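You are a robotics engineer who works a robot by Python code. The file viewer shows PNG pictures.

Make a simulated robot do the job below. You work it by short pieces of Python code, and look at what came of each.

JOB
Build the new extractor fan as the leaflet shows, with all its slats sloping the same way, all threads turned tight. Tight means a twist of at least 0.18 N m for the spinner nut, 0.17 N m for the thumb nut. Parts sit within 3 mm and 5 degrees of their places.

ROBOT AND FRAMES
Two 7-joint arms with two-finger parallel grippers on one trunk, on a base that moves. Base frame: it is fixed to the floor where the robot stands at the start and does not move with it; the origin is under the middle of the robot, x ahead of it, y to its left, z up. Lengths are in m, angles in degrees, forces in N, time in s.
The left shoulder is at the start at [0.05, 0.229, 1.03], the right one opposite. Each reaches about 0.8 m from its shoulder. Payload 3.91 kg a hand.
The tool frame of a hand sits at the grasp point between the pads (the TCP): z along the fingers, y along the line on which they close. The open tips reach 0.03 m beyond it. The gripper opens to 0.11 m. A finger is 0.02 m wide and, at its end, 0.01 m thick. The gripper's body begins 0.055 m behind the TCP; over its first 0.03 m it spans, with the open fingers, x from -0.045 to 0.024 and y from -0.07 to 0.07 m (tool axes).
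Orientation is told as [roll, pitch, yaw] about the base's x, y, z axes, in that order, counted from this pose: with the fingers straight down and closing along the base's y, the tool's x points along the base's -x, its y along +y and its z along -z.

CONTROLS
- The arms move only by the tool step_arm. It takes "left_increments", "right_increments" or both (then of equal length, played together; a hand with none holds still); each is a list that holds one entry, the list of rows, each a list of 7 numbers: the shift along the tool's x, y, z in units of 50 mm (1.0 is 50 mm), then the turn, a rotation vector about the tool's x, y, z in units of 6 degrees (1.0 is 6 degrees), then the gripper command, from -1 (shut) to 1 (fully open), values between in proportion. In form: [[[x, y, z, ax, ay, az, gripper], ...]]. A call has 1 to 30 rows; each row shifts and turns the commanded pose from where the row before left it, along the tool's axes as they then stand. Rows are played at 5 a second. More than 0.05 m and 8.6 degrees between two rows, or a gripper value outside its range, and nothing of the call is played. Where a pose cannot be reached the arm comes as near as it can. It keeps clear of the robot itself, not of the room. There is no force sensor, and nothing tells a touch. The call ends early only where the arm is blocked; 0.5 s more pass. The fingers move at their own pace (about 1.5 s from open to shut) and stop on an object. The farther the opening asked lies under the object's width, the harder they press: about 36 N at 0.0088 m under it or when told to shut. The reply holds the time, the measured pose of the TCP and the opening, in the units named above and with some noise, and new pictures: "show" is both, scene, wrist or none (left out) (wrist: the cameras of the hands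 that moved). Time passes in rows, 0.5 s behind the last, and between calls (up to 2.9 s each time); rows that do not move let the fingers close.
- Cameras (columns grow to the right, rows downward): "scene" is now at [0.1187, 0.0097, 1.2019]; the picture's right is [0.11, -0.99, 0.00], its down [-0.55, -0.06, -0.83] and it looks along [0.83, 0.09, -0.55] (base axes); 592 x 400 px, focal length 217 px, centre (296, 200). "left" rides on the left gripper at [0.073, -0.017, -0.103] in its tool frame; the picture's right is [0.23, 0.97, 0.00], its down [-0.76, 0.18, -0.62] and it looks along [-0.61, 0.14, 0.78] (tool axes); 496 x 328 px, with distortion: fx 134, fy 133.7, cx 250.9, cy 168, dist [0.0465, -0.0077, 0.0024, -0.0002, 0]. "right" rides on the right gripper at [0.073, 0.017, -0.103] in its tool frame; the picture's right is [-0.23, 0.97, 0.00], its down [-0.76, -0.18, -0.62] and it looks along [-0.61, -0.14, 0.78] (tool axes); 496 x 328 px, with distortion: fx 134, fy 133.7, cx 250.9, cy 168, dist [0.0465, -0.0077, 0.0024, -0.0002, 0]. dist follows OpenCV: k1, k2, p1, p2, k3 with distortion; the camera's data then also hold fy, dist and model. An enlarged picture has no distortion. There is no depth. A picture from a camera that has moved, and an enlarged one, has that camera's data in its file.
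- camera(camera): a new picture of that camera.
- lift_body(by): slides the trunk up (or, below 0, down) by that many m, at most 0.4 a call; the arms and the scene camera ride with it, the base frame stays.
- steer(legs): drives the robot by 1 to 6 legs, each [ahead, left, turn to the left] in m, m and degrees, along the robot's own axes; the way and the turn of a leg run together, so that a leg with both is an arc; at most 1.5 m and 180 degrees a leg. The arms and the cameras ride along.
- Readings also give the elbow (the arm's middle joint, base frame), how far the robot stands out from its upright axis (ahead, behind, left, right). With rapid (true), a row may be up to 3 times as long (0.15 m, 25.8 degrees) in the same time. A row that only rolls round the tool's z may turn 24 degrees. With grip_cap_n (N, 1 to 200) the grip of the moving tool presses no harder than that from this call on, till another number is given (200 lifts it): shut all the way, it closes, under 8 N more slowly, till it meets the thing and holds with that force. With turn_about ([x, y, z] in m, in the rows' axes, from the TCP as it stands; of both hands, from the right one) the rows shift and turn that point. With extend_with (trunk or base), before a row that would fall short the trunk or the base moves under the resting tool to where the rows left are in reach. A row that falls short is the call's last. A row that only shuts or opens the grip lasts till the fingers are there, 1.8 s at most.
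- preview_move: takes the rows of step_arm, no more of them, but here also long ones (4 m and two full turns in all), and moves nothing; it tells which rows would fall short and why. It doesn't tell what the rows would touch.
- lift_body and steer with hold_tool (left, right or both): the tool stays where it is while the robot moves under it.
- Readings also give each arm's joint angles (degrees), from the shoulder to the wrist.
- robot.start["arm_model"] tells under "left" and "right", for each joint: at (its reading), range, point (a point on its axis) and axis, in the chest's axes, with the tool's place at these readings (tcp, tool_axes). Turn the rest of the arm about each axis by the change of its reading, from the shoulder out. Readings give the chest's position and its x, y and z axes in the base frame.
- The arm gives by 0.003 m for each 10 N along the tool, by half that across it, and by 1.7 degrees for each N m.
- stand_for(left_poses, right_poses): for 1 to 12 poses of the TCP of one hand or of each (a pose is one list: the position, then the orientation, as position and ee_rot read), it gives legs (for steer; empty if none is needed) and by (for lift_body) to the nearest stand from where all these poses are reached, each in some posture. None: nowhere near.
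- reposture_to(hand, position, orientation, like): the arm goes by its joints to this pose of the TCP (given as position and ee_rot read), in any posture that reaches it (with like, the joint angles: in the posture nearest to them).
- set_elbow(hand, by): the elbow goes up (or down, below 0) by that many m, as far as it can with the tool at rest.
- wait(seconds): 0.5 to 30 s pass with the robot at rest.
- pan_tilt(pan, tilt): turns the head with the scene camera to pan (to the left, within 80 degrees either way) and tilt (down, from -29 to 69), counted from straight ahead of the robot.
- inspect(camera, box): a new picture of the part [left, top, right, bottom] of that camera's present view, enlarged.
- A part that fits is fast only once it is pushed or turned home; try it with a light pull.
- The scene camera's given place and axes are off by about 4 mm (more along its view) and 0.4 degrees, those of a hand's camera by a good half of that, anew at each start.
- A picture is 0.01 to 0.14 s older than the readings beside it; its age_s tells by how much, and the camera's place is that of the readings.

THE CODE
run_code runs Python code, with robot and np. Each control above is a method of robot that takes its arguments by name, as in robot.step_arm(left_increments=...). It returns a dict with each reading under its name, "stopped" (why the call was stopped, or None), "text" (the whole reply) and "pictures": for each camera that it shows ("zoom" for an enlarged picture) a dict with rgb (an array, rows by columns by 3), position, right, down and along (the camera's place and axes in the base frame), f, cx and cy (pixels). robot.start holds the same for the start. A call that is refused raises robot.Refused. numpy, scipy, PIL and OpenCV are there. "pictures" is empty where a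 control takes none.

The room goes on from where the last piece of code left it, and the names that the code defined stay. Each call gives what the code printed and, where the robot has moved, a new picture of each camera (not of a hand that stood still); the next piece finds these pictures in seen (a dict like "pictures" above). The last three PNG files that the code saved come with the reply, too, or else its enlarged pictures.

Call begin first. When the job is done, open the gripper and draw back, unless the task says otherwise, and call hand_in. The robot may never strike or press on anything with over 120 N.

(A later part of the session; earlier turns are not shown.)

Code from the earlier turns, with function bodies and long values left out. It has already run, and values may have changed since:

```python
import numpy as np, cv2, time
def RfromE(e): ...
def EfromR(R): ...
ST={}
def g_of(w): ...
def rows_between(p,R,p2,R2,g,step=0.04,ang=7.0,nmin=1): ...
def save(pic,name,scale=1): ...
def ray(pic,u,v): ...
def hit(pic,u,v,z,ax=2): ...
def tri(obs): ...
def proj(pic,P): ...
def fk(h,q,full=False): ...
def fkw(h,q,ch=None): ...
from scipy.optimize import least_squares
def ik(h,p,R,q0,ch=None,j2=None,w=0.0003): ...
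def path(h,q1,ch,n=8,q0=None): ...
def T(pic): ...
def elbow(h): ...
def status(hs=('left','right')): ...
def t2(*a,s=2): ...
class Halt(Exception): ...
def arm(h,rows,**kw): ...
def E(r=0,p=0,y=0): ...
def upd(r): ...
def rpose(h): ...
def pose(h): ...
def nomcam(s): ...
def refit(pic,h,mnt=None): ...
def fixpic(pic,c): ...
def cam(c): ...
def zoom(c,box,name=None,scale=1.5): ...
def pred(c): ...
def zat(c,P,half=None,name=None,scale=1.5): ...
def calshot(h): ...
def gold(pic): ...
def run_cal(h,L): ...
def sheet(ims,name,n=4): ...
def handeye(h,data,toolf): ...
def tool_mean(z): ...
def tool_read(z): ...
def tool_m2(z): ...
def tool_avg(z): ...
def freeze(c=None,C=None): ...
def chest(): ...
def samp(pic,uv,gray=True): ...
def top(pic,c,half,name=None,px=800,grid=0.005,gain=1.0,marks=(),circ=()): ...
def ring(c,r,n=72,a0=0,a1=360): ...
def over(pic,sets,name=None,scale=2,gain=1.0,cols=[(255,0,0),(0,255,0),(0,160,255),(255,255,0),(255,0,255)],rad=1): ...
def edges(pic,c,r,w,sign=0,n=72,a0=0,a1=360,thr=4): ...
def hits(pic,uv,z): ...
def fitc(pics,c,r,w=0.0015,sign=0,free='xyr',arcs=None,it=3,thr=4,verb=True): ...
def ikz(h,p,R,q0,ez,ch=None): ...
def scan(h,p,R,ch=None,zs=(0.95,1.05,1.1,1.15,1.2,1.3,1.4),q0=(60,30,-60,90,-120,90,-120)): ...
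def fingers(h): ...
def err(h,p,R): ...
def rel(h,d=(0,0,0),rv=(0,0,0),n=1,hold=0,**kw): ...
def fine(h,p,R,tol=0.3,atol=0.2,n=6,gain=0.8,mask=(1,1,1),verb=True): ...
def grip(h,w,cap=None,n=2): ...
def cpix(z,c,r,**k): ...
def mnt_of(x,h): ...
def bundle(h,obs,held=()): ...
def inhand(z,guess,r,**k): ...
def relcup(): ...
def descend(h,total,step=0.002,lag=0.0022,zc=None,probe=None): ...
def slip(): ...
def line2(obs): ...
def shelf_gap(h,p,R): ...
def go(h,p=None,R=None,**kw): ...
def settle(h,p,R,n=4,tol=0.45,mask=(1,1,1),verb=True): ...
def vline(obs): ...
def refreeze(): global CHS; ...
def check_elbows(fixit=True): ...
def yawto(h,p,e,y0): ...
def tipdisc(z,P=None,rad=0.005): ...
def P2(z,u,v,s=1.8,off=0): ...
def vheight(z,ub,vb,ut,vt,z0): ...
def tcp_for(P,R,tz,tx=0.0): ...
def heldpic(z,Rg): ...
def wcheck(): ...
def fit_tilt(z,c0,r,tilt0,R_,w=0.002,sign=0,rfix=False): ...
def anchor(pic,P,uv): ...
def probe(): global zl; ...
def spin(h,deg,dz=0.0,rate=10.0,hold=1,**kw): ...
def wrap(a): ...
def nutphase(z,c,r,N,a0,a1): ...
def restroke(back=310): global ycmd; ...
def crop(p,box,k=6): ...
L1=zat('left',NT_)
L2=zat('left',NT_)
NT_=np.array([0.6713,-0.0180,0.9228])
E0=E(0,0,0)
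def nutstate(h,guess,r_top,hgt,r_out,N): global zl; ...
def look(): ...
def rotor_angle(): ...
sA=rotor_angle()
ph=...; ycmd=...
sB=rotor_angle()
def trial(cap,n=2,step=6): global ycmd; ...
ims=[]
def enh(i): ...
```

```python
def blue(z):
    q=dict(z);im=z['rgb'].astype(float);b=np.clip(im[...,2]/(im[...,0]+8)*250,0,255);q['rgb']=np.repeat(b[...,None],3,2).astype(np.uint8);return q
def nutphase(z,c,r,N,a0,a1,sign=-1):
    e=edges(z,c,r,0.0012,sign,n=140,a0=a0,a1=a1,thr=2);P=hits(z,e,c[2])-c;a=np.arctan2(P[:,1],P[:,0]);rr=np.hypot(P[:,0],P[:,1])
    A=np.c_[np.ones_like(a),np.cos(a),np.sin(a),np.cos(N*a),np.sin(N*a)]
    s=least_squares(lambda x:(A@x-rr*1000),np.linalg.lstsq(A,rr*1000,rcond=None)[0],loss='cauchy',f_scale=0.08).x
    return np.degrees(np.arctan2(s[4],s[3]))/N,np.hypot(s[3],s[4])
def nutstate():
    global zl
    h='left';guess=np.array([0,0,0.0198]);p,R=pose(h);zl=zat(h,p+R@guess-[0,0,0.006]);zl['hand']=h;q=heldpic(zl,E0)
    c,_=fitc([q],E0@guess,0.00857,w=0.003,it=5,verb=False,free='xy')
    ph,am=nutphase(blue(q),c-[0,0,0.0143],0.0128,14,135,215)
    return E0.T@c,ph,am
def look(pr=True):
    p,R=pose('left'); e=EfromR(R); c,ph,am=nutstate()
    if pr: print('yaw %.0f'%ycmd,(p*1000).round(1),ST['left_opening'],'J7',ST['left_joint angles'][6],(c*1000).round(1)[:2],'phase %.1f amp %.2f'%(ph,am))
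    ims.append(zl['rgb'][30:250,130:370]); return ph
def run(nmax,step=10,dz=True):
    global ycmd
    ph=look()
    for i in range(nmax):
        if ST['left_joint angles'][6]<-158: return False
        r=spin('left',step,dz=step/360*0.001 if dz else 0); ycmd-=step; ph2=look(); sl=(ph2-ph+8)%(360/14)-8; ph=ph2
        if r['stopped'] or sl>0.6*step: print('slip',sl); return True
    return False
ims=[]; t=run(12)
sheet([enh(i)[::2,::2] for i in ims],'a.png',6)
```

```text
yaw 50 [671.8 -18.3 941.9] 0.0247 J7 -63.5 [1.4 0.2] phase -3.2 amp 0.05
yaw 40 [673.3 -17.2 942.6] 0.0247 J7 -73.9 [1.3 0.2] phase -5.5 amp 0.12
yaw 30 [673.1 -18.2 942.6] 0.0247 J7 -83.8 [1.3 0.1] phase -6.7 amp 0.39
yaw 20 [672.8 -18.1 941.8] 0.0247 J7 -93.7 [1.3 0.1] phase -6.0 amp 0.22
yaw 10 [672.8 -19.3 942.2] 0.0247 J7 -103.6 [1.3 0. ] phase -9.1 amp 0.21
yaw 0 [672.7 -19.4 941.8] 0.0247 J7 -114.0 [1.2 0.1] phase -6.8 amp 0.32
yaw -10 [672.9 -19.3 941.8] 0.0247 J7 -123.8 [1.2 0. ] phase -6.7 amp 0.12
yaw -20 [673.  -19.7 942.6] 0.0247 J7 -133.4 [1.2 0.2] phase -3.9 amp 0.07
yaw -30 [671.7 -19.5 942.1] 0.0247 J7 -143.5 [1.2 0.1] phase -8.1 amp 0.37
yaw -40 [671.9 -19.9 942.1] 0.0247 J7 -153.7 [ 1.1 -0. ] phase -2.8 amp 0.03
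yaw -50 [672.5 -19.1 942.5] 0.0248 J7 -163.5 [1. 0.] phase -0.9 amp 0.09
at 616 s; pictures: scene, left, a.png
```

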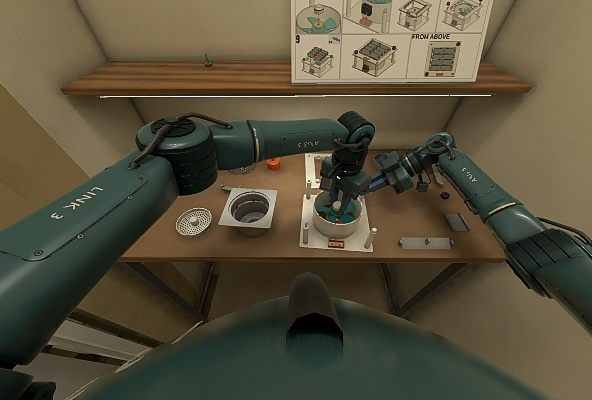

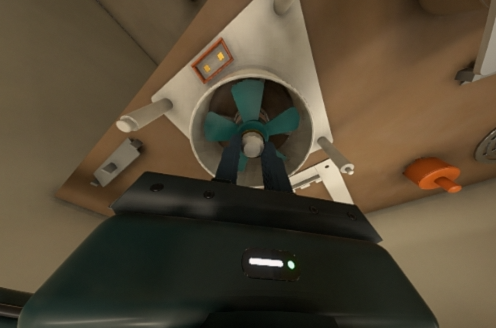

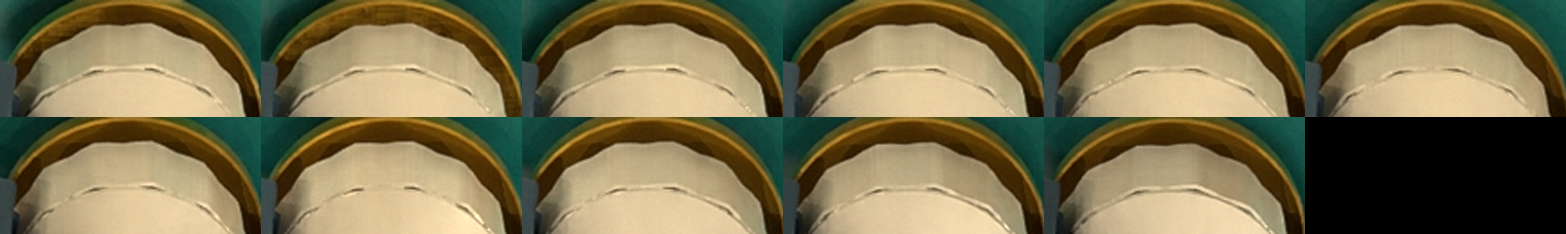

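```python
q=heldpic(zl,E0); c,rt=fitc([q],E0@np.array([0,0,0.0198]),0.00857,w=0.003,it=5)
def bright(z,g=None):
    q=dict(z);im=z['rgb'].astype(float);q['rgb']=np.clip(im/np.percentile(im,97)*230,0,255).astype(np.uint8);return q
qb=bright(q)
e=edges(qb,c-[0,0,0.0143],0.0128,0.002,-1,n=100,a0=125,a1=225,thr=2); P=hits(q,e,c[2]-0.0143); print(np.hypot(*(P-c)[:,:2].T).round(5)[::4]*1000)
over(qb,[ring(c,rt),ring(c-[0,0,0.0143],0.0128),P,ring(c-[0,0,0.0143],0.0143)],'a.png',scale=3)
```

```text
circle mm [ -1.51  -0.1  -19.8    9.08] n [61] mad 0.19
[13.09 13.29 13.48 13.52 13.42 13.3  13.35 13.57 13.77 13.77 13.66 13.51 13.54 13.72 13.88 13.86 13.71 13.52 13.54 13.7  13.81 13.77 13.59 13.41 13.37]
at 616 s; pictures: a.png
```

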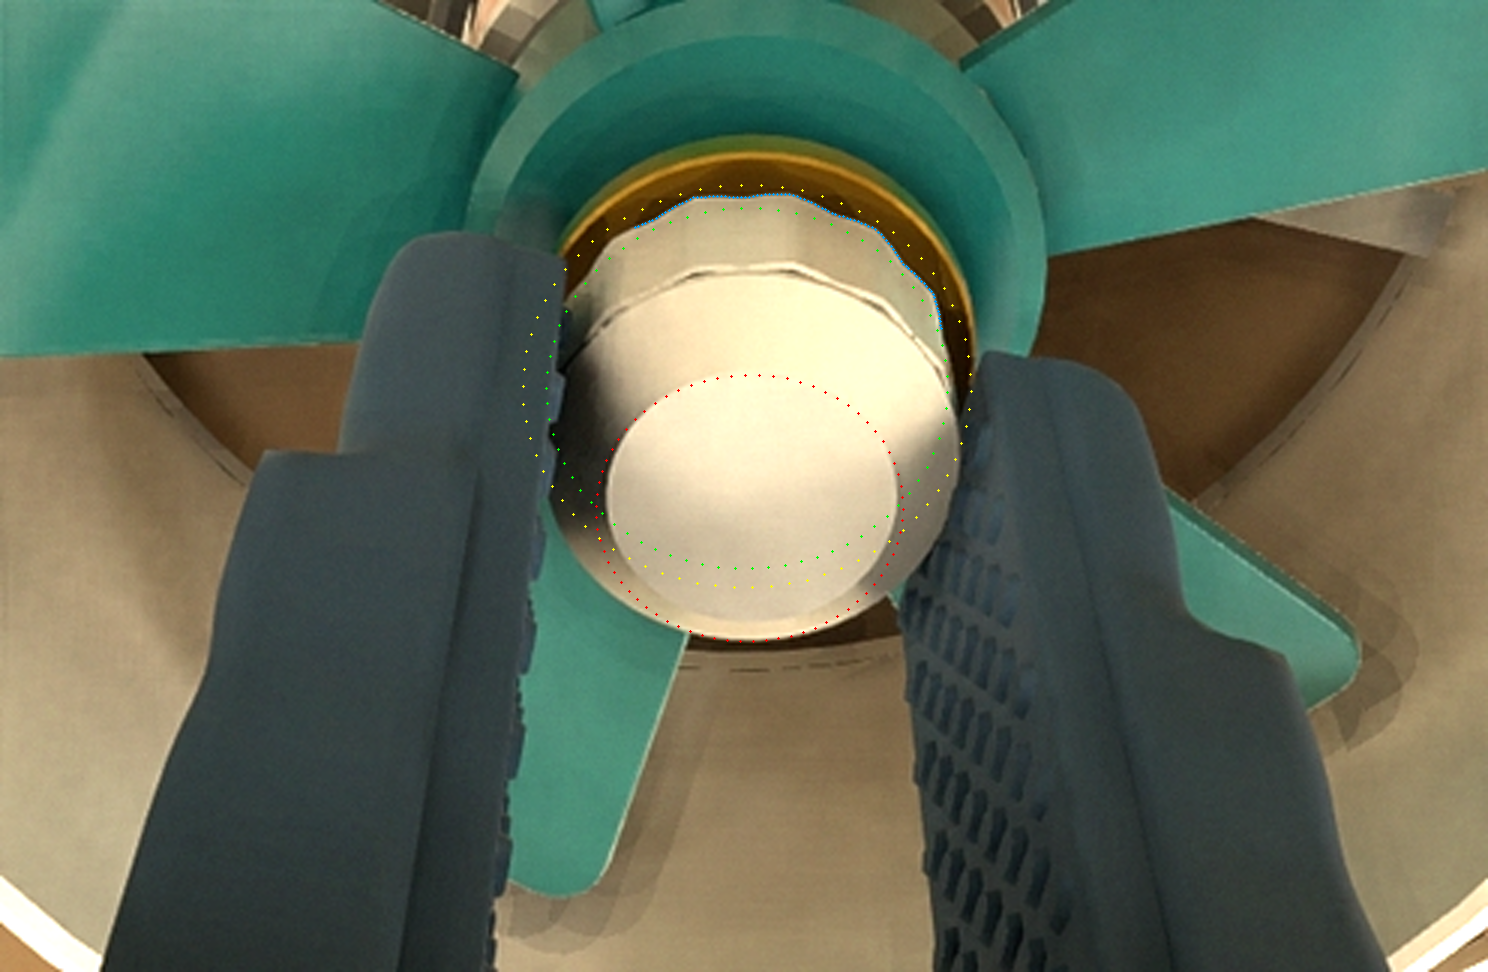

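```python
grip('left',0.036,n=2); rel('left',[0,0,0.03],n=3)
def two():
    out=[]
    for y in(30,230):
        p,R=pose('left'); y0=EfromR(R)[2]; y0=y0+360 if ST['left_joint angles'][6]>60 and y0<0 else y0
        spin('left',y0-y,rate=20); upd(robot.wait(seconds=0.5)); out.append(zat('left',NT_))
    return out
def heights(L):
    L=[bright(z) for z in L]
    a,ra=fitc(L,NT_,0.00857,w=0.002,it=4,free='xyz')
    arcs=[(EfromR(z['tool'][1])[2]+180-70,EfromR(z['tool'][1])[2]+180+70) for z in L]
    b,rb=fitc([blue(z) for z in L],a-[0,0,0.0185],0.0145,w=0.002,it=4,free='xyz',arcs=arcs,sign=1)
    c,rc_=fitc(L,a-[0,0,0.028],0.0178,w=0.001,it=4,free='xyz',arcs=arcs,sign=-1)
    print('nut top over washer foot %.2f, over hub %.2f'%((a-b)[2]*1000,(a-c)[2]*1000))
    return [over(z,[ring(a,ra,36),ring(b,rb,36),ring(c,rc_,36)],scale=1.8) for z in L]
i1=heights([L1,L2]); L34=two(); i2=heights(L34); sheet([i[60:420,250:700] for i in i1+i2],'a.png',4)
```

```text
opening 0.0358
circle mm [671.41 -18.06 922.74   8.57] n [70, 70] mad 0.165
circle mm [670.86 -18.08 903.25  14.5 ] n [72, 72] mad 0.149
circle mm [671.25 -17.58 893.21  17.8 ] n [56, 46] mad 0.087
nut top over washer foot 19.49, over hub 29.53
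circle mm [671.01 -18.64 925.3    8.57] n [51, 63] mad 0.248
circle mm [672.9  -19.52 903.5   14.5 ] n [72, 72] mad 0.102
circle mm [670.89 -19.04 896.08  17.8 ] n [41, 30] mad 0.124
nut top over washer foot 21.80, over hub 29.22
at 623 s; pictures: scene, left, a.png
```

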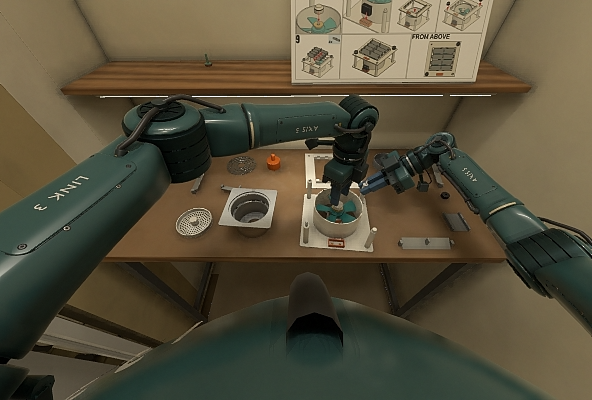

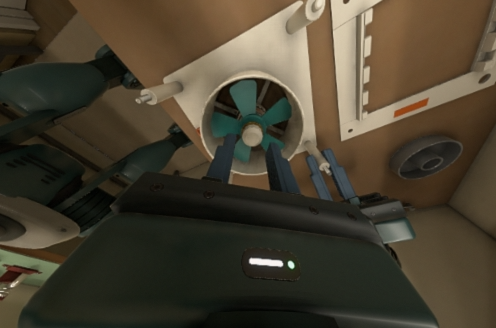

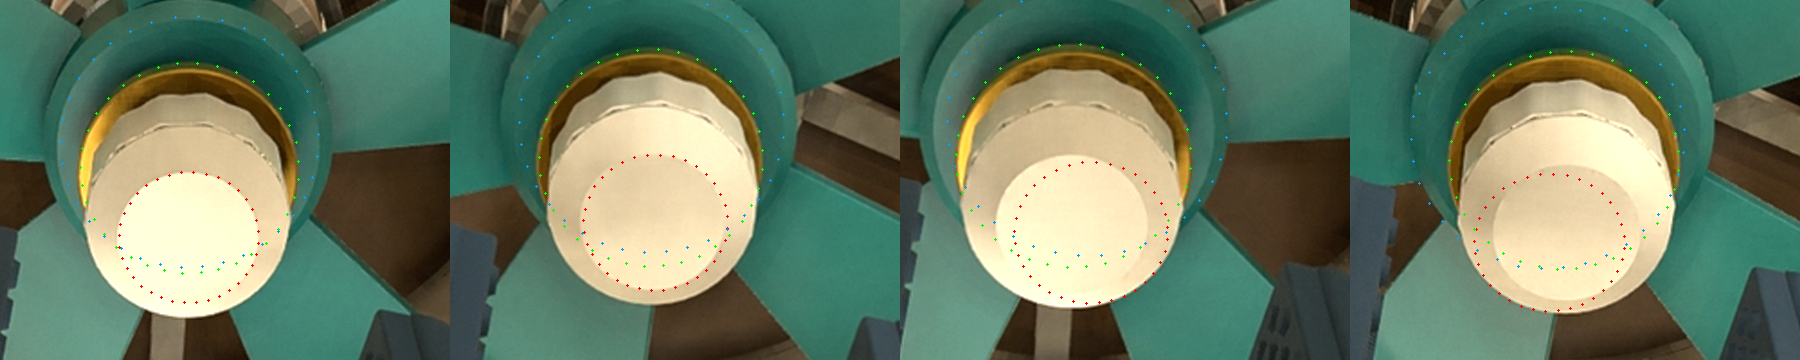

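```python
def heights(L,c0):
    L=[bright(z) for z in L]
    arcs=[(EfromR(z['tool'][1])[2]+180-70,EfromR(z['tool'][1])[2]+180+70) for z in L]
    b,rb=fitc([blue(z) for z in L],[c0[0],c0[1],0.9035],0.0145,w=0.003,it=5,free='xyz',arcs=arcs,sign=1,verb=False)
    cs=[fitc([z],b+[0,0,0.019],0.00857,w=0.0012,it=4,free='xy',sign=-1,thr=1.5,verb=False)[0] for z in L]
    a,e=tri([(z,*proj(z,c)[0]) for z,c in zip(L,cs)])
    print('washer',b*1000,'nut',a*1000,e,'nut top over washer foot %.2f'%((a-b)[2]*1000))
    return a,[over(z,[ring(c,0.00857,36),ring(b,rb,36)],scale=1.8) for z,c in zip(L,cs)]
a1,i1=heights([L1,L2],NT_); NT_,i2=heights(L34,[0.6729,-0.0195]); sheet([i[60:420,250:700] for i in i1+i2],'a.png',4)
```

```text
washer [670.8667 -18.1008 903.204 ] nut [671.2202 -18.0103 922.7736] [0.32, 0.32] nut top over washer foot 19.57
washer [672.904  -19.5151 903.4903] nut [672.7566 -19.8531 922.286 ] [0.1, 0.1] nut top over washer foot 18.80
at 623 s; pictures: a.png
```

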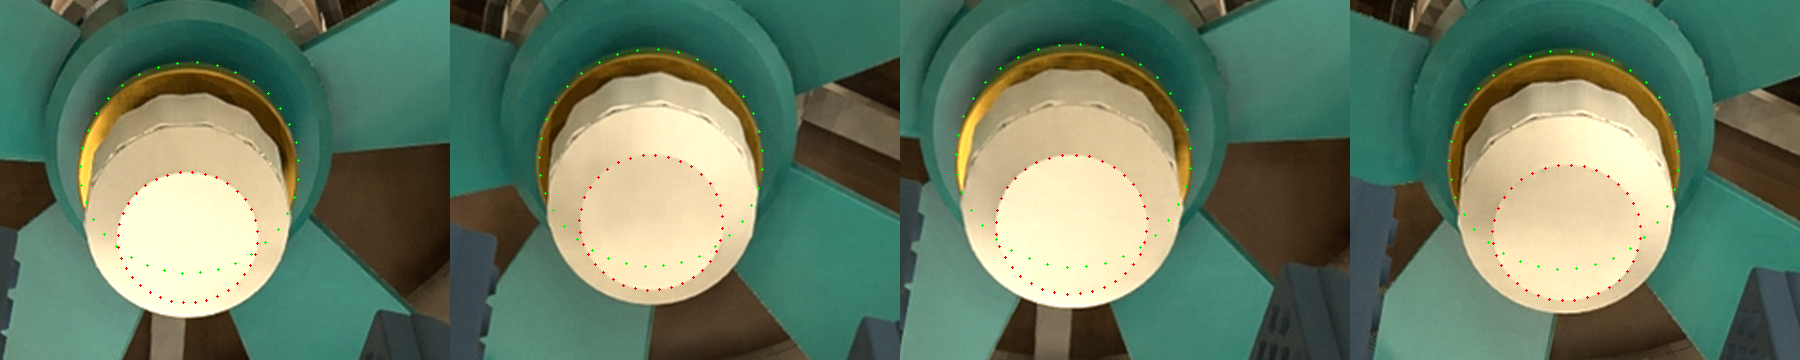

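```python
def nutphase(z,c,r,N,a0,a1,sign=-1,w=0.002):
    e=edges(z,c,r,w,sign,n=140,a0=a0,a1=a1,thr=2);P=hits(z,e,c[2])-c;a=np.arctan2(P[:,1],P[:,0]);rr=np.hypot(P[:,0],P[:,1])
    A=np.c_[np.ones_like(a),np.cos(a),np.sin(a),np.cos(N*a),np.sin(N*a)]
    s=least_squares(lambda x:(A@x-rr*1000),np.linalg.lstsq(A,rr*1000,rcond=None)[0],loss='cauchy',f_scale=0.08).x
    return np.degrees(np.arctan2(s[4],s[3]))/N,np.hypot(s[3],s[4])
NC=np.array([0,0,-0.0198])
def nutstate():
    global zl,NC
    h='left';p,R=pose(h);zl=zat(h,p+R@np.array([0,0,0.0198])-[0,0,0.006]);zl['hand']=h;q=bright(heldpic(zl,E0))
    cb,_=fitc([q],NC-[0,0,0.0158],0.0127,w=0.002,it=4,verb=False,free='xy',sign=-1,arcs=[(125,225)])
    NC=cb+[0,0,0.0158]
    ph,am=nutphase(q,cb,0.0127,14,130,222,w=0.001)
    return E0.T@NC,ph,am
def engage(yaw=270,cap=20):
    global ycmd,NC
    Rn=E(0,0,yaw); pn=NT_+[0,0,0.0198]
    go('left',pn+[0,0,0.012],Rn,w=0.036,step=0.012,ang=8,chunk=6); go('left',pn,Rn,step=0.006); settle('left',pn,Rn,n=6,tol=0.35)
    grip('left',0,cap=cap,n=3); ycmd=float(yaw); NC=np.array([0,0,-0.0198])
engage(); ims=[]; t=run(33); print(t)
sheet([enh(i)[::2,::2] for i in ims],'a.png',6)
```

```text
settle 1 [ 0.2  -0.28  0.12] [ 0.16  0.14 -0.27]
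opening 0.0251
yaw 270 [672.7 -19.6 941.2] 0.0251 J7 156.2 [-0.3  0.2] phase -9.7 amp 0.19
yaw 260 [672.3 -18.8 941.1] 0.0251 J7 146.0 [-0.3  0.2] phase -10.1 amp 0.19
yaw 250 [671.8 -19.6 941.2] 0.0251 J7 135.8 [-0.3  0.2] phase -10.8 amp 0.19
yaw 240 [673.6 -18.5 941.3] 0.0251 J7 125.6 [-0.3  0.2] phase -10.8 amp 0.19
yaw 230 [673.4 -18.8 941.1] 0.0251 J7 115.4 [-0.3  0.1] phase -10.9 amp 0.19
yaw 220 [673.4 -18.7 941.5] 0.0251 J7 105.4 [-0.3  0.1] phase -10.9 amp 0.19
yaw 210 [673.  -18.5 941. ] 0.0251 J7 95.7 [-0.3  0.1] phase -10.9 amp 0.19
yaw 200 [673.8 -18.5 941.4] 0.0251 J7 85.6 [-0.3  0.1] phase -10.9 amp 0.19
yaw 190 [672.9 -18.6 941.4] 0.0251 J7 75.9 [-0.3  0.1] phase -10.9 amp 0.19
yaw 180 [673.  -18.1 941.4] 0.0251 J7 65.7 [-0.3  0.1] phase -10.9 amp 0.19
yaw 170 [672.3 -18.6 941. ] 0.0251 J7 55.8 [-0.3  0.1] phase -10.9 amp 0.19
yaw 160 [672.8 -18.9 941.1] 0.0251 J7 45.7 [-0.3  0.1] phase -10.9 amp 0.19
yaw 150 [673.  -18.3 940.4] 0.0251 J7 35.7 [-0.3  0.1] phase -10.9 amp 0.19
yaw 140 [673.  -18.7 940.8] 0.0251 J7 25.6 [-0.3  0.1] phase -10.9 amp 0.19
yaw 130 [672.8 -18.9 940.9] 0.0251 J7 15.7 [-0.3  0.1] phase -10.9 amp 0.19
yaw 120 [672.8 -18.8 940.8] 0.0251 J7 5.6 [-0.3  0.1] phase -11.1 amp 0.19
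yaw 110 [672.8 -19.1 940.6] 0.0251 J7 -4.3 [-0.3  0.1] phase -11.1 amp 0.19
yaw 100 [673.1 -18.7 941.3] 0.0251 J7 -14.1 [-0.3  0.1] phase -11.0 amp 0.19
yaw 90 [672.5 -18.8 940.5] 0.0251 J7 -24.2 [-0.3  0.1] phase -11.0 amp 0.19
yaw 80 [672.8 -18.3 940.5] 0.0251 J7 -34.4 [-0.3  0.1] phase -11.1 amp 0.19
yaw 70 [673.3 -18.  940.5] 0.0251 J7 -44.4 [-0.3  0.1] phase -11.1 amp 0.19
yaw 60 [673.1 -18.1 940.5] 0.0251 J7 -54.2 [-0.3  0.1] phase -11.0 amp 0.19
yaw 50 [672.2 -18.7 940.8] 0.0251 J7 -64.1 [-0.3  0.1] phase -11.2 amp 0.19
yaw 40 [672.1 -18.3 940.7] 0.0251 J7 -73.7 [-0.3  0.1] phase -11.2 amp 0.19
yaw 30 [672.5 -18.6 940.8] 0.0251 J7 -83.8 [-0.3  0.1] phase -11.2 amp 0.19
yaw 20 [672.9 -18.  940.8] 0.0251 J7 -94.0 [-0.3  0.1] phase -11.3 amp 0.19
yaw 10 [671.7 -19.6 940.9] 0.0251 J7 -103.9 [-0.3  0.1] phase -11.3 amp 0.19
yaw 0 [672.9 -19.7 940.7] 0.0251 J7 -114.4 [-0.3  0.1] phase -11.3 amp 0.19
yaw -10 [673.2 -19.5 940.7] 0.0251 J7 -124.2 [-0.2  0.1] phase -11.6 amp 0.19
yaw -20 [672.3 -19.9 941. ] 0.025 J7 -133.9 [-0.2  0.1] phase -11.8 amp 0.19
yaw -30 [672.4 -19.3 941.4] 0.0251 J7 -144.2 [-0.2  0. ] phase -12.4 amp 0.19
yaw -40 [672.  -18.1 942.2] 0.025 J7 -153.4 [-0.1 -0.1] phase 12.4 amp 0.19
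yaw -50 [671.7 -18.9 942.1] 0.0246 J7 -163.8 [-0.  -0.1] phase 11.5 amp 0.18
False
at 652 s; pictures: scene, left, a.png
```

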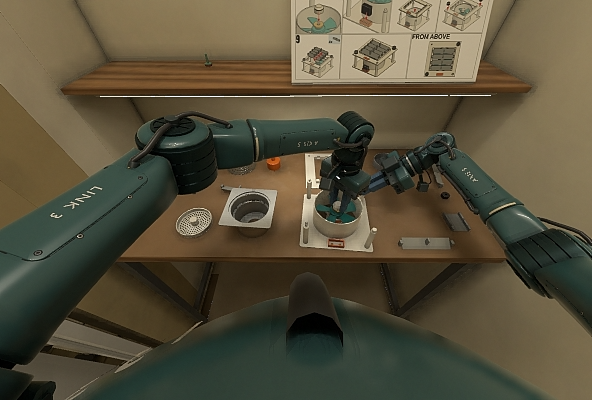

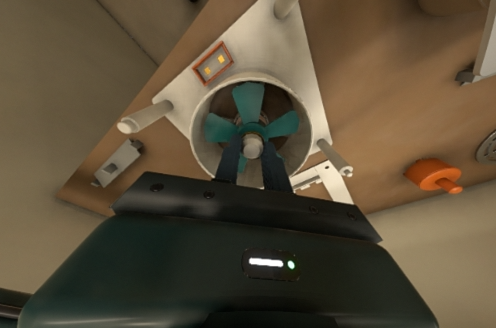

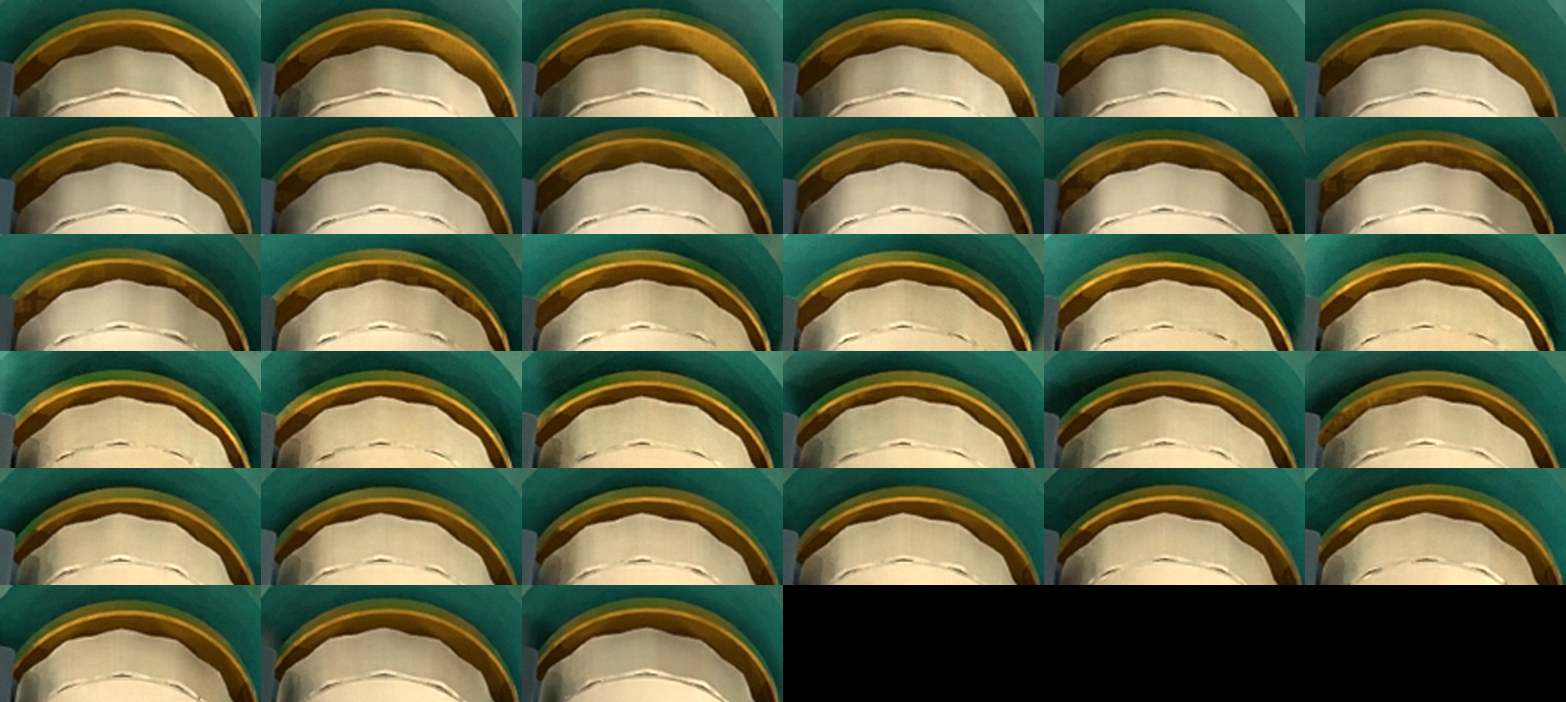

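```python
def look(pr=True):
    p,R=pose('left'); e=EfromR(R); c,ph,am=nutstate()
    if pr: print('yaw %.0f'%ycmd,(p*1000).round(1),'ylag %.2f'%wrap(e[2]-ycmd),ST['left_opening'],'J7',ST['left_joint angles'][6],(c*1000).round(1)[:2],'phase %.1f amp %.2f'%(ph,am),'R',(pose('right')[0]*1000).round(1))
    ims.append(zl['rgb'][30:250,130:370]); return ph
def run(nmax,step=5,dz=False,lim=0.7,cnt=2):
    global ycmd
    ph=look(); k=0
    for i in range(nmax):
        if ST['left_joint angles'][6]<-158: return False
        r=spin('left',step,dz=step/360*0.001 if dz else 0); ycmd-=step; ph2=look(); sl=(ph-ph2+8)%(360/14)-8; ph=ph2
        k=k+1 if sl>lim*step else 0
        if r['stopped'] or k>=cnt: print('slip',sl); return True
    return False
sA=zat('scene',[0.671,-0.026,0.90])
grip('left',0.036,n=2); spin('left',-(25.714*8),rate=20); ycmd+=25.714*8
p,R=pose('left'); e=np.array([0.6727,-0.019,0.9412])-p; print(e*1000)
if np.abs(e).max()>0.0007: rel('left',e*0.7,hold=1)
grip('left',0,cap=20,n=3); ims=[]; t=run(12); print(t)
sB=zat('scene',[0.671,-0.026,0.90])
sheet([enh(i)[::2,::2] for i in ims],'a.png',6); sheet([over(s,[],scale=1.4) for s in(sA,sB)],'b.png',2)
```

```text
opening 0.0359
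[-0.281  -0.5216  0.2487]
opening 0.0248
yaw 156 [673.  -18.5 941. ] ylag 0.04 0.0248 J7 41.7 [-0.3  0. ] phase 11.2 amp 0.19 R [ 745.1 -118.9  919.6]
yaw 151 [673.  -18.5 941. ] ylag 0.24 0.0248 J7 36.9 [-0.3  0. ] phase 11.2 amp 0.19 R [ 745.1 -118.9  919.6]
yaw 146 [673.  -18.5 941. ] ylag -0.06 0.0248 J7 31.6 [-0.3  0. ] phase 11.2 amp 0.19 R [ 745.1 -118.9  919.6]
yaw 141 [673.  -18.5 941. ] ylag 0.14 0.0248 J7 26.8 [-0.3  0. ] phase 11.2 amp 0.19 R [ 745.1 -118.9  919.6]
yaw 136 [672.  -18.5 940.8] ylag 0.14 0.0248 J7 22.0 [-0.3  0. ] phase 11.2 amp 0.19 R [ 744.7 -118.5  919.9]
yaw 131 [672.5 -18.8 940.9] ylag -0.06 0.0248 J7 16.7 [-0.3  0. ] phase 11.2 amp 0.19 R [ 745.  -118.5  920. ]
yaw 126 [672.5 -18.2 940.9] ylag 0.14 0.0248 J7 11.9 [-0.3  0. ] phase 11.2 amp 0.19 R [ 744.7 -118.5  920. ]
yaw 121 [672.  -18.5 940.9] ylag 0.34 0.0248 J7 7.2 [-0.3  0. ] phase 11.2 amp 0.19 R [ 744.7 -118.5  920. ]
yaw 116 [671.6 -19.5 941.3] ylag 0.15 0.025 J7 2.1 [-0.2  0. ] phase 10.9 amp 0.19 R [ 745.2 -117.9  920.5]
yaw 111 [672.1 -19.6 941.8] ylag -0.14 0.0249 J7 -3.3 [ 0.1 -0.1] phase 10.5 amp 0.19 R [ 745.2 -118.3  920.3]
yaw 106 [672.7 -18.8 941.7] ylag 0.36 0.0249 J7 -7.9 [ 0.1 -0.1] phase 9.9 amp 0.19 R [ 744.7 -118.7  919.7]
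yaw 101 [672.6 -19.3 941.8] ylag 0.26 0.0249 J7 -13.0 [ 0.1 -0.1] phase 9.9 amp 0.19 R [ 744.8 -119.1  919.4]
yaw 96 [672.7 -18.9 941.8] ylag 0.07 0.0249 J7 -18.3 [ 0.1 -0.1] phase 9.9 amp 0.19 R [ 745.1 -119.1  919.4]
False
at 666 s; pictures: scene, left, a.png, b.png
```

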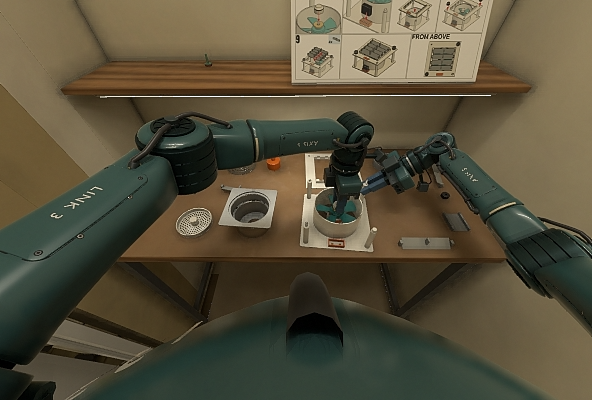

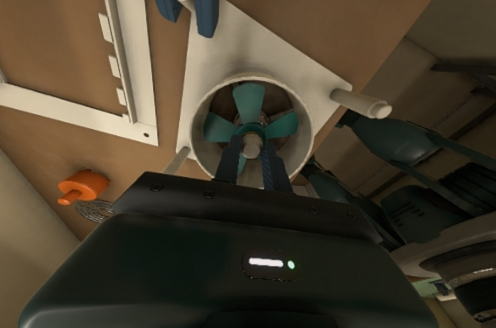

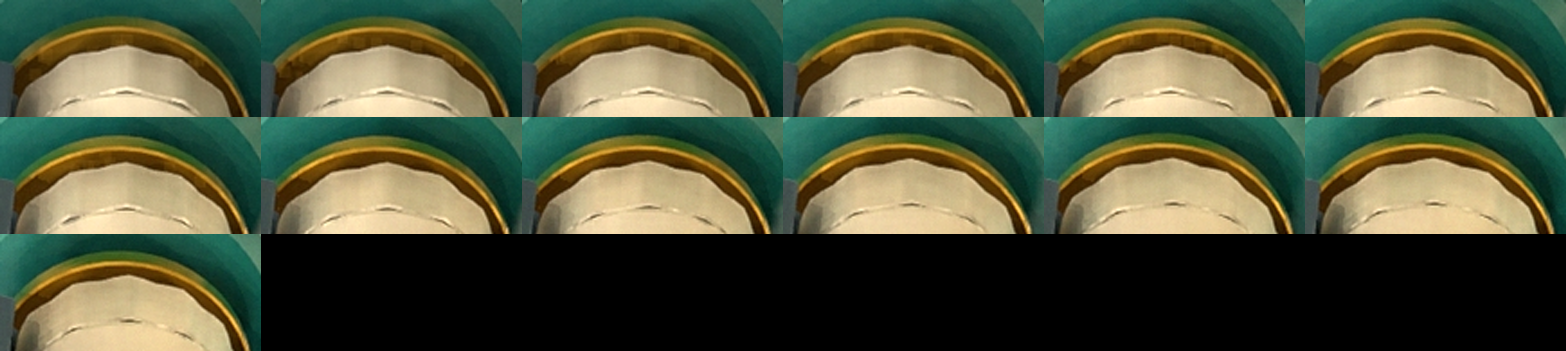

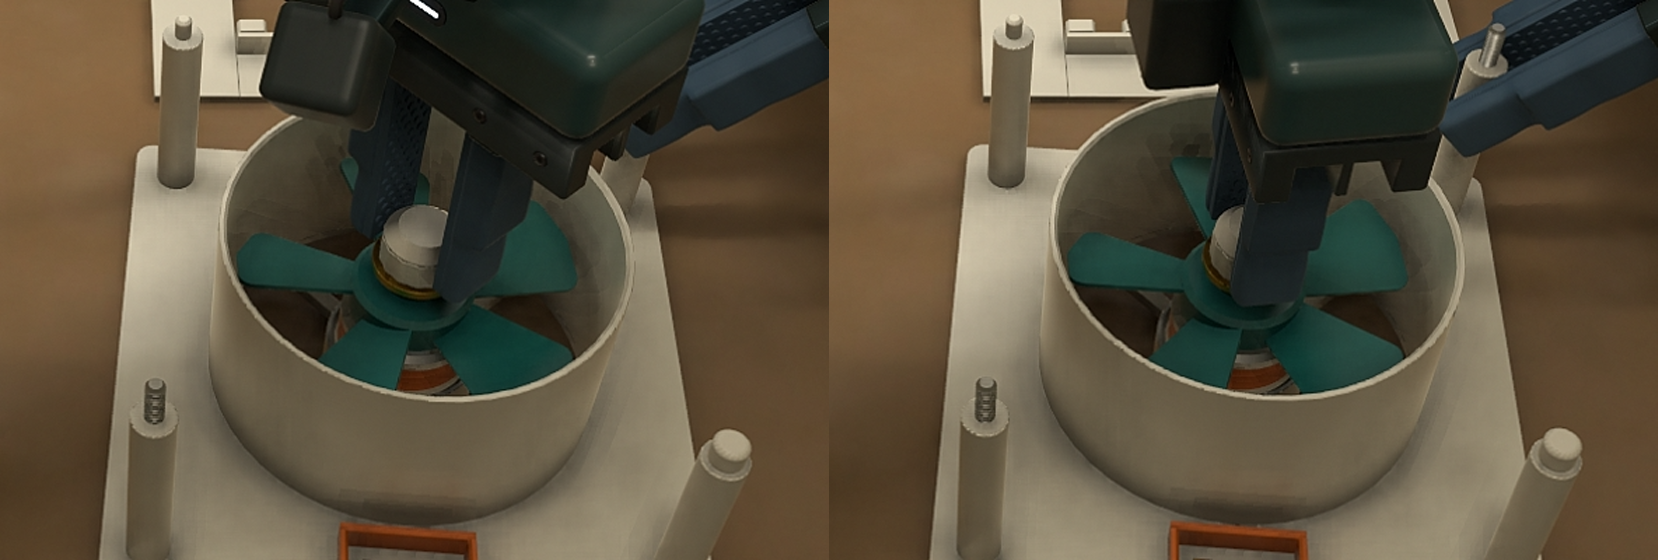

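```python
ims=[]; t=run(16,step=9,dz=True); print(t)
sheet([enh(i)[::2,::2] for i in ims],'a.png',6)
```

```text
yaw 96 [672.7 -18.9 941.8] ylag 0.07 0.0249 J7 -18.3 [ 0.1 -0.1] phase 9.9 amp 0.19 R [ 745.1 -119.1  919.4]
yaw 87 [673.2 -18.6 941.8] ylag -0.13 0.0249 J7 -27.6 [ 0.1 -0.1] phase 9.9 amp 0.19 R [ 745.1 -119.1  919.4]
yaw 78 [673.  -19.2 941.1] ylag 0.27 0.0249 J7 -36.3 [ 0.1 -0.1] phase 9.9 amp 0.19 R [ 744.8 -119.1  919.4]
yaw 69 [673.  -18.9 941.8] ylag 0.07 0.0249 J7 -45.4 [ 0.1 -0.1] phase 9.9 amp 0.19 R [ 744.8 -119.1  919.4]
yaw 60 [673.  -19.4 941.9] ylag -0.03 0.0249 J7 -54.5 [ 0.1 -0.1] phase 9.9 amp 0.19 R [ 744.8 -119.1  919.4]
yaw 51 [672.8 -19.  941.8] ylag 0.06 0.0249 J7 -63.3 [ 0.1 -0.1] phase 9.9 amp 0.19 R [ 744.7 -118.7  919.7]
yaw 42 [671.5 -20.4 941.5] ylag 0.23 0.0249 J7 -71.8 [ 0.1 -0. ] phase 9.6 amp 0.19 R [ 744.8 -119.1  919.4]
yaw 33 [671.5 -20.4 941.5] ylag 0.23 0.0249 J7 -80.8 [ 0.1 -0. ] phase 9.2 amp 0.19 R [ 745.3 -119.1  920.3]
yaw 24 [672.6 -19.8 940.9] ylag -0.04 0.0248 J7 -90.6 [ 0.1 -0. ] phase 9.0 amp 0.19 R [ 745.6 -118.7  920.7]
yaw 15 [672.4 -19.1 941.5] ylag 0.05 0.0248 J7 -99.3 [ 0.1 -0. ] phase 8.6 amp 0.19 R [ 745.  -118.3  920.2]
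yaw 6 [672.1 -19.5 940.8] ylag -0.04 0.0248 J7 -108.5 [ 0.  -0.1] phase 8.3 amp 0.19 R [ 745.1 -118.7  919.8]
yaw -3 [672.  -19.6 941.4] ylag -0.07 0.0247 J7 -117.2 [-0.  -0.1] phase 7.9 amp 0.18 R [ 744.4 -118.5  919.3]
yaw -12 [671.9 -19.7 940.8] ylag 0.15 0.0247 J7 -126.2 [-0.1  0. ] phase 7.6 amp 0.18 R [ 744.7 -118.7  919.7]
yaw -21 [673.  -19.1 941.5] ylag 0.13 0.0247 J7 -135.2 [-0.1  0. ] phase 7.4 amp 0.18 R [ 745.1 -118.7  919.8]
yaw -30 [672.5 -19.3 941.4] ylag -0.07 0.0247 J7 -144.3 [-0.1  0. ] phase 7.5 amp 0.18 R [ 745.1 -118.7  919.8]
yaw -39 [672.5 -19.1 940.7] ylag 0.03 0.0247 J7 -153.3 [-0.1  0. ] phase 7.4 amp 0.18 R [ 745.1 -118.7  919.8]
yaw -48 [672.8 -18.8 941.1] ylag 0.26 0.0247 J7 -162.2 [-0.1  0. ] phase 7.5 amp 0.18 R [ 745.1 -118.7  919.8]
False
at 678 s; pictures: scene, left, a.png
```

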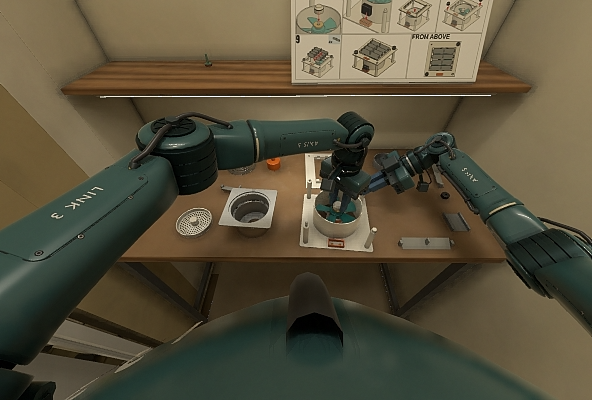

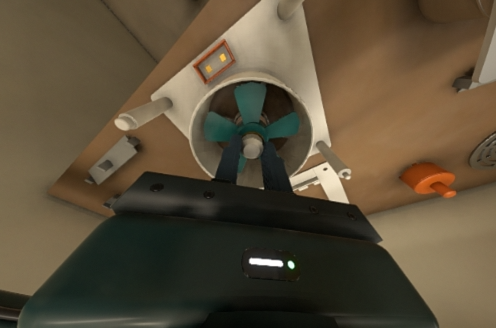

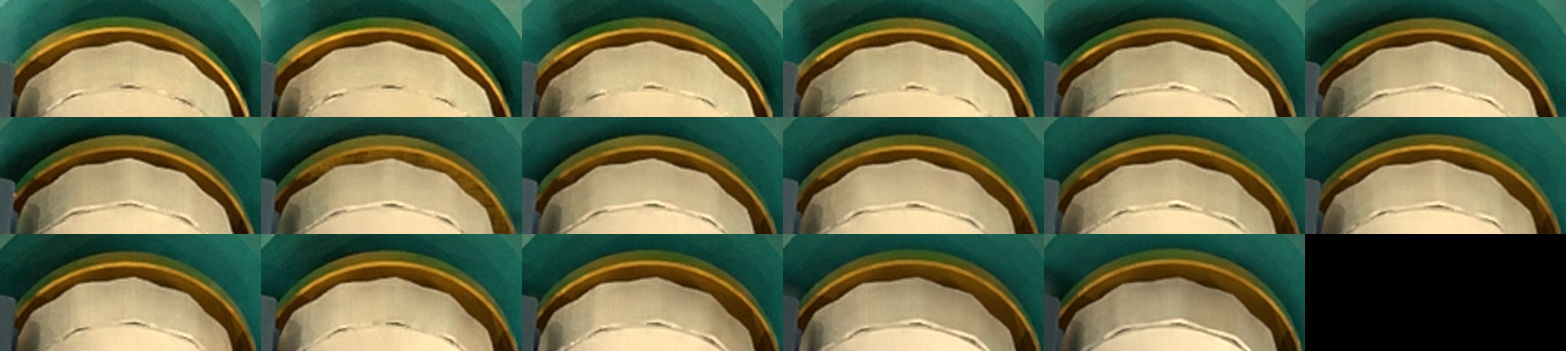

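```python
grip('left',0.036,n=2); rel('left',[0,0,0.03],n=3)
L56=two(); NT_,i2=heights(L56,[0.6727,-0.0193]); sheet([i[60:420,250:700] for i in i2],'a.png',2)
```

```text
opening 0.0356
washer [672.7847 -18.7262 903.3564] nut [672.7168 -19.0698 920.5628] [0.12, 0.12] nut top over washer foot 17.21
at 684 s; pictures: scene, left, a.png
```

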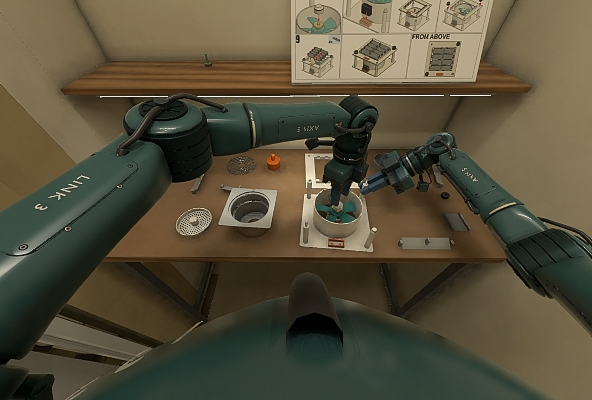

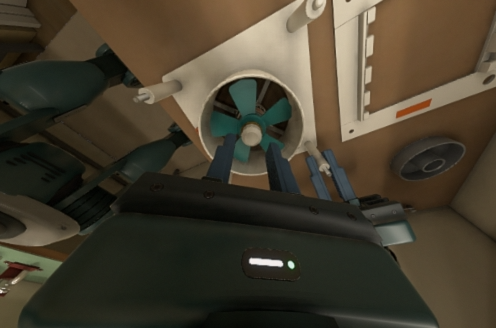

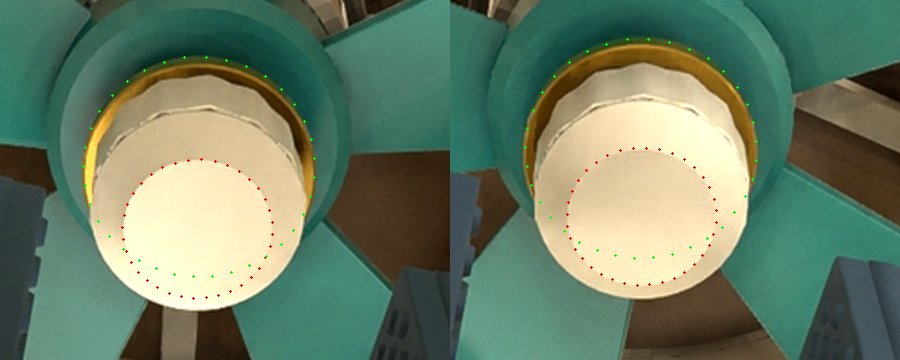

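```python
engage(); ims=[]; t=run(40,step=8,dz=True); print(t)
sheet([enh(i)[::2,::2] for i in ims[-18:]],'a.png',6)
```

```text
settle 5 [-0.22 -0.86  0.09] [ 0.21 -0.09 -0.08]
opening 0.025
yaw 270 [672.3 -19.6 940.2] ylag -0.04 0.025 J7 155.7 [-0.8  0.2] phase -1.9 amp 0.19 R [ 745.  -118.3  920.2]
yaw 262 [672.5 -19.3 939.9] ylag 0.15 0.025 J7 147.8 [-0.8  0.2] phase -2.0 amp 0.19 R [ 745.  -118.3  920.2]
yaw 254 [672.6 -18.7 939.7] ylag 0.30 0.025 J7 140.2 [-0.9  0.2] phase -1.7 amp 0.19 R [ 744.4 -117.9  919.7]
yaw 246 [673.  -18.7 940.1] ylag 0.09 0.0246 J7 132.0 [-1.1  0.3] phase 3.6 amp 0.18 R [ 744.5 -118.3  919.3]
yaw 238 [672.2 -19.2 939.2] ylag 0.06 0.0244 J7 124.2 [-0.8  0.2] phase 9.1 amp 0.19 R [ 745.  -118.3  920.2]
yaw 230 [672.4 -18.8 939.3] ylag 0.09 0.0244 J7 116.0 [-0.8  0.2] phase 10.1 amp 0.19 R [ 744.4 -117.9  919.7]
yaw 222 [672.5 -18.5 938.9] ylag 0.17 0.0244 J7 108.0 [-0.8  0.2] phase 10.3 amp 0.19 R [ 744.4 -117.9  919.6]
yaw 214 [672.5 -18.9 939.5] ylag 0.18 0.0244 J7 100.0 [-0.9  0.2] phase 10.6 amp 0.19 R [ 744.4 -117.9  919.7]
yaw 206 [672.6 -19.2 939.2] ylag 0.07 0.0244 J7 91.8 [-0.8  0.2] phase 11.1 amp 0.19 R [ 745.3 -118.6  920.6]
yaw 198 [672.8 -18.1 939.1] ylag 0.53 0.0244 J7 84.4 [-0.6  0.2] phase 11.7 amp 0.19 R [ 745.  -118.7  920.5]
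yaw 190 [671.7 -18.9 939.4] ylag 0.23 0.0244 J7 76.4 [-0.4  0.2] phase 12.6 amp 0.19 R [ 744.7 -118.5  920. ]
yaw 182 [672.8 -19.4 940. ] ylag 0.41 0.0244 J7 68.4 [-0.4  0.2] phase -12.8 amp 0.19 R [ 745.  -118.8  920.4]
yaw 174 [672.7 -18.9 939.3] ylag 0.41 0.0244 J7 60.3 [-0.3  0.2] phase -12.4 amp 0.19 R [ 745.  -118.8  920.4]
yaw 166 [672.6 -18.4 939.6] ylag 0.02 0.0244 J7 51.9 [-0.3  0.2] phase -12.2 amp 0.19 R [ 745.  -118.8  920.4]
yaw 158 [672.8 -18.2 939.3] ylag 0.41 0.0244 J7 44.2 [-0.3  0.2] phase -11.9 amp 0.19 R [ 744.9 -118.4  920.8]
yaw 150 [673.7 -17.3 939.4] ylag 0.60 0.0244 J7 36.2 [-0.2  0.2] phase -11.5 amp 0.19 R [ 745.3 -118.4  920.8]
yaw 142 [672.6 -18.2 939.5] ylag 0.49 0.025 J7 28.3 [0.2 0.2] phase -5.6 amp 0.19 R [ 745.  -118.8  920.4]
yaw 134 [673.1 -17.7 939.8] ylag 0.28 0.0252 J7 20.1 [0.3 0.3] phase 2.4 amp 0.19 R [ 744.7 -118.5  920. ]
yaw 126 [672.3 -19.  940.6] ylag -0.05 0.0249 J7 12.1 [0.  0.1] phase 10.1 amp 0.19 R [ 744.6 -118.9  920.4]
yaw 118 [673.4 -18.6 940.4] ylag 0.15 0.0248 J7 4.0 [-1.2  0.1] phase -8.9 amp 0.19 R [ 744.6 -118.1  920.4]
yaw 110 [672.2 -18.2 940.2] ylag 0.64 0.025 J7 -3.2 [-0.4  0.1] phase -2.6 amp 0.19 R [ 744.6 -118.1  920.4]
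yaw 102 [672.8 -17.9 940.3] ylag 0.13 0.025 J7 -11.9 [0.3 0.1] phase 5.2 amp 0.19 R [ 744.4 -118.5  920. ]
yaw 94 [672.5 -17.8 940.5] ylag 0.32 0.0249 J7 -19.4 [0.5 0. ] phase 12.0 amp 0.19 R [ 744.4 -118.5  920. ]
yaw 86 [672.8 -18.2 940.9] ylag 0.42 0.0248 J7 -27.4 [-0.3  0.1] phase -6.0 amp 0.19 R [ 744.3 -118.1  920.2]
yaw 78 [672.4 -18.7 940.8] ylag 0.24 0.0249 J7 -35.7 [-0.2  0.1] phase 1.2 amp 0.18 R [ 744.3 -118.1  920.3]
yaw 70 [672.3 -18.9 940. ] ylag 0.13 0.0251 J7 -43.8 [-0.8  0.1] phase 7.8 amp 0.18 R [ 744.4 -118.5  920. ]
yaw 62 [672.9 -18.1 941. ] ylag 0.22 0.0251 J7 -51.6 [-0.1 -0. ] phase -10.6 amp 0.19 R [ 744.3 -118.1  920.3]
yaw 54 [672.9 -17.9 940.5] ylag 0.13 0.0246 J7 -60.0 [-0.3  0.1] phase -2.3 amp 0.19 R [ 744.6 -118.1  920.4]
yaw 46 [672.3 -18.6 940.4] ylag 0.12 0.0247 J7 -67.8 [-1.   0.1] phase 3.7 amp 0.18 R [ 744.4 -117.7  919.9]
yaw 38 [673.1 -17.7 940. ] ylag 0.12 0.025 J7 -76.0 [0.1 0. ] phase 10.2 amp 0.19 R [ 744.4 -117.7  919.9]
yaw 30 [672.5 -17.7 939.9] ylag 0.20 0.025 J7 -83.6 [-1.1  0.1] phase -8.4 amp 0.19 R [ 744.4 -117.7  919.9]
yaw 22 [672.3 -19.  940.5] ylag 0.02 0.0247 J7 -91.9 [-2.1  0.2] phase 0.2 amp 0.19 R [ 744.4 -118.1  919.5]
yaw 14 [672.9 -17.6 940.3] ylag 0.50 0.0248 J7 -99.4 [-1.4  0.1] phase 6.4 amp 0.19 R [ 744.7 -117.7  919.9]
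yaw 6 [672.1 -18.  939.9] ylag 0.48 0.0253 J7 -107.3 [-2.5  0.1] phase 12.7 amp 0.19 R [ 745.  -118.8  920.3]
yaw -2 [672.1 -17.5 940. ] ylag 0.38 0.0251 J7 -115.4 [-2.7  0.1] phase -5.1 amp 0.19 R [ 745.  -118.8  920.4]
yaw -10 [672.1 -17.8 940.3] ylag 0.27 0.025 J7 -123.4 [-2.9  0.2] phase 3.0 amp 0.18 R [ 745.  -118.8  920.4]
yaw -18 [672.4 -17.8 940.4] ylag 0.47 0.0245 J7 -131.3 [-2.5  0.1] phase 9.2 amp 0.18 R [ 745.  -118.8  920.4]
yaw -26 [672.8 -17.1 940.4] ylag 0.35 0.025 J7 -139.4 [-2.5  0.1] phase -9.9 amp 0.19 R [ 745.  -118.8  920.4]
yaw -34 [673.5 -17.4 940.7] ylag 0.31 0.025 J7 -148.0 [-1.7  0.2] phase -2.2 amp 0.19 R [ 745.  -118.8  920.4]
yaw -42 [673.6 -17.8 940. ] ylag 0.09 0.0248 J7 -156.3 [-1.5  0.1] phase 5.8 amp 0.19 R [ 745.1 -119.2  920. ]
yaw -50 [673.  -17.8 940.3] ylag 0.57 0.0248 J7 -163.5 [-1.9  0.1] phase 12.2 amp 0.19 R [ 745.1 -119.2  920. ]
False
at 714 s; pictures: scene, left, a.png
```

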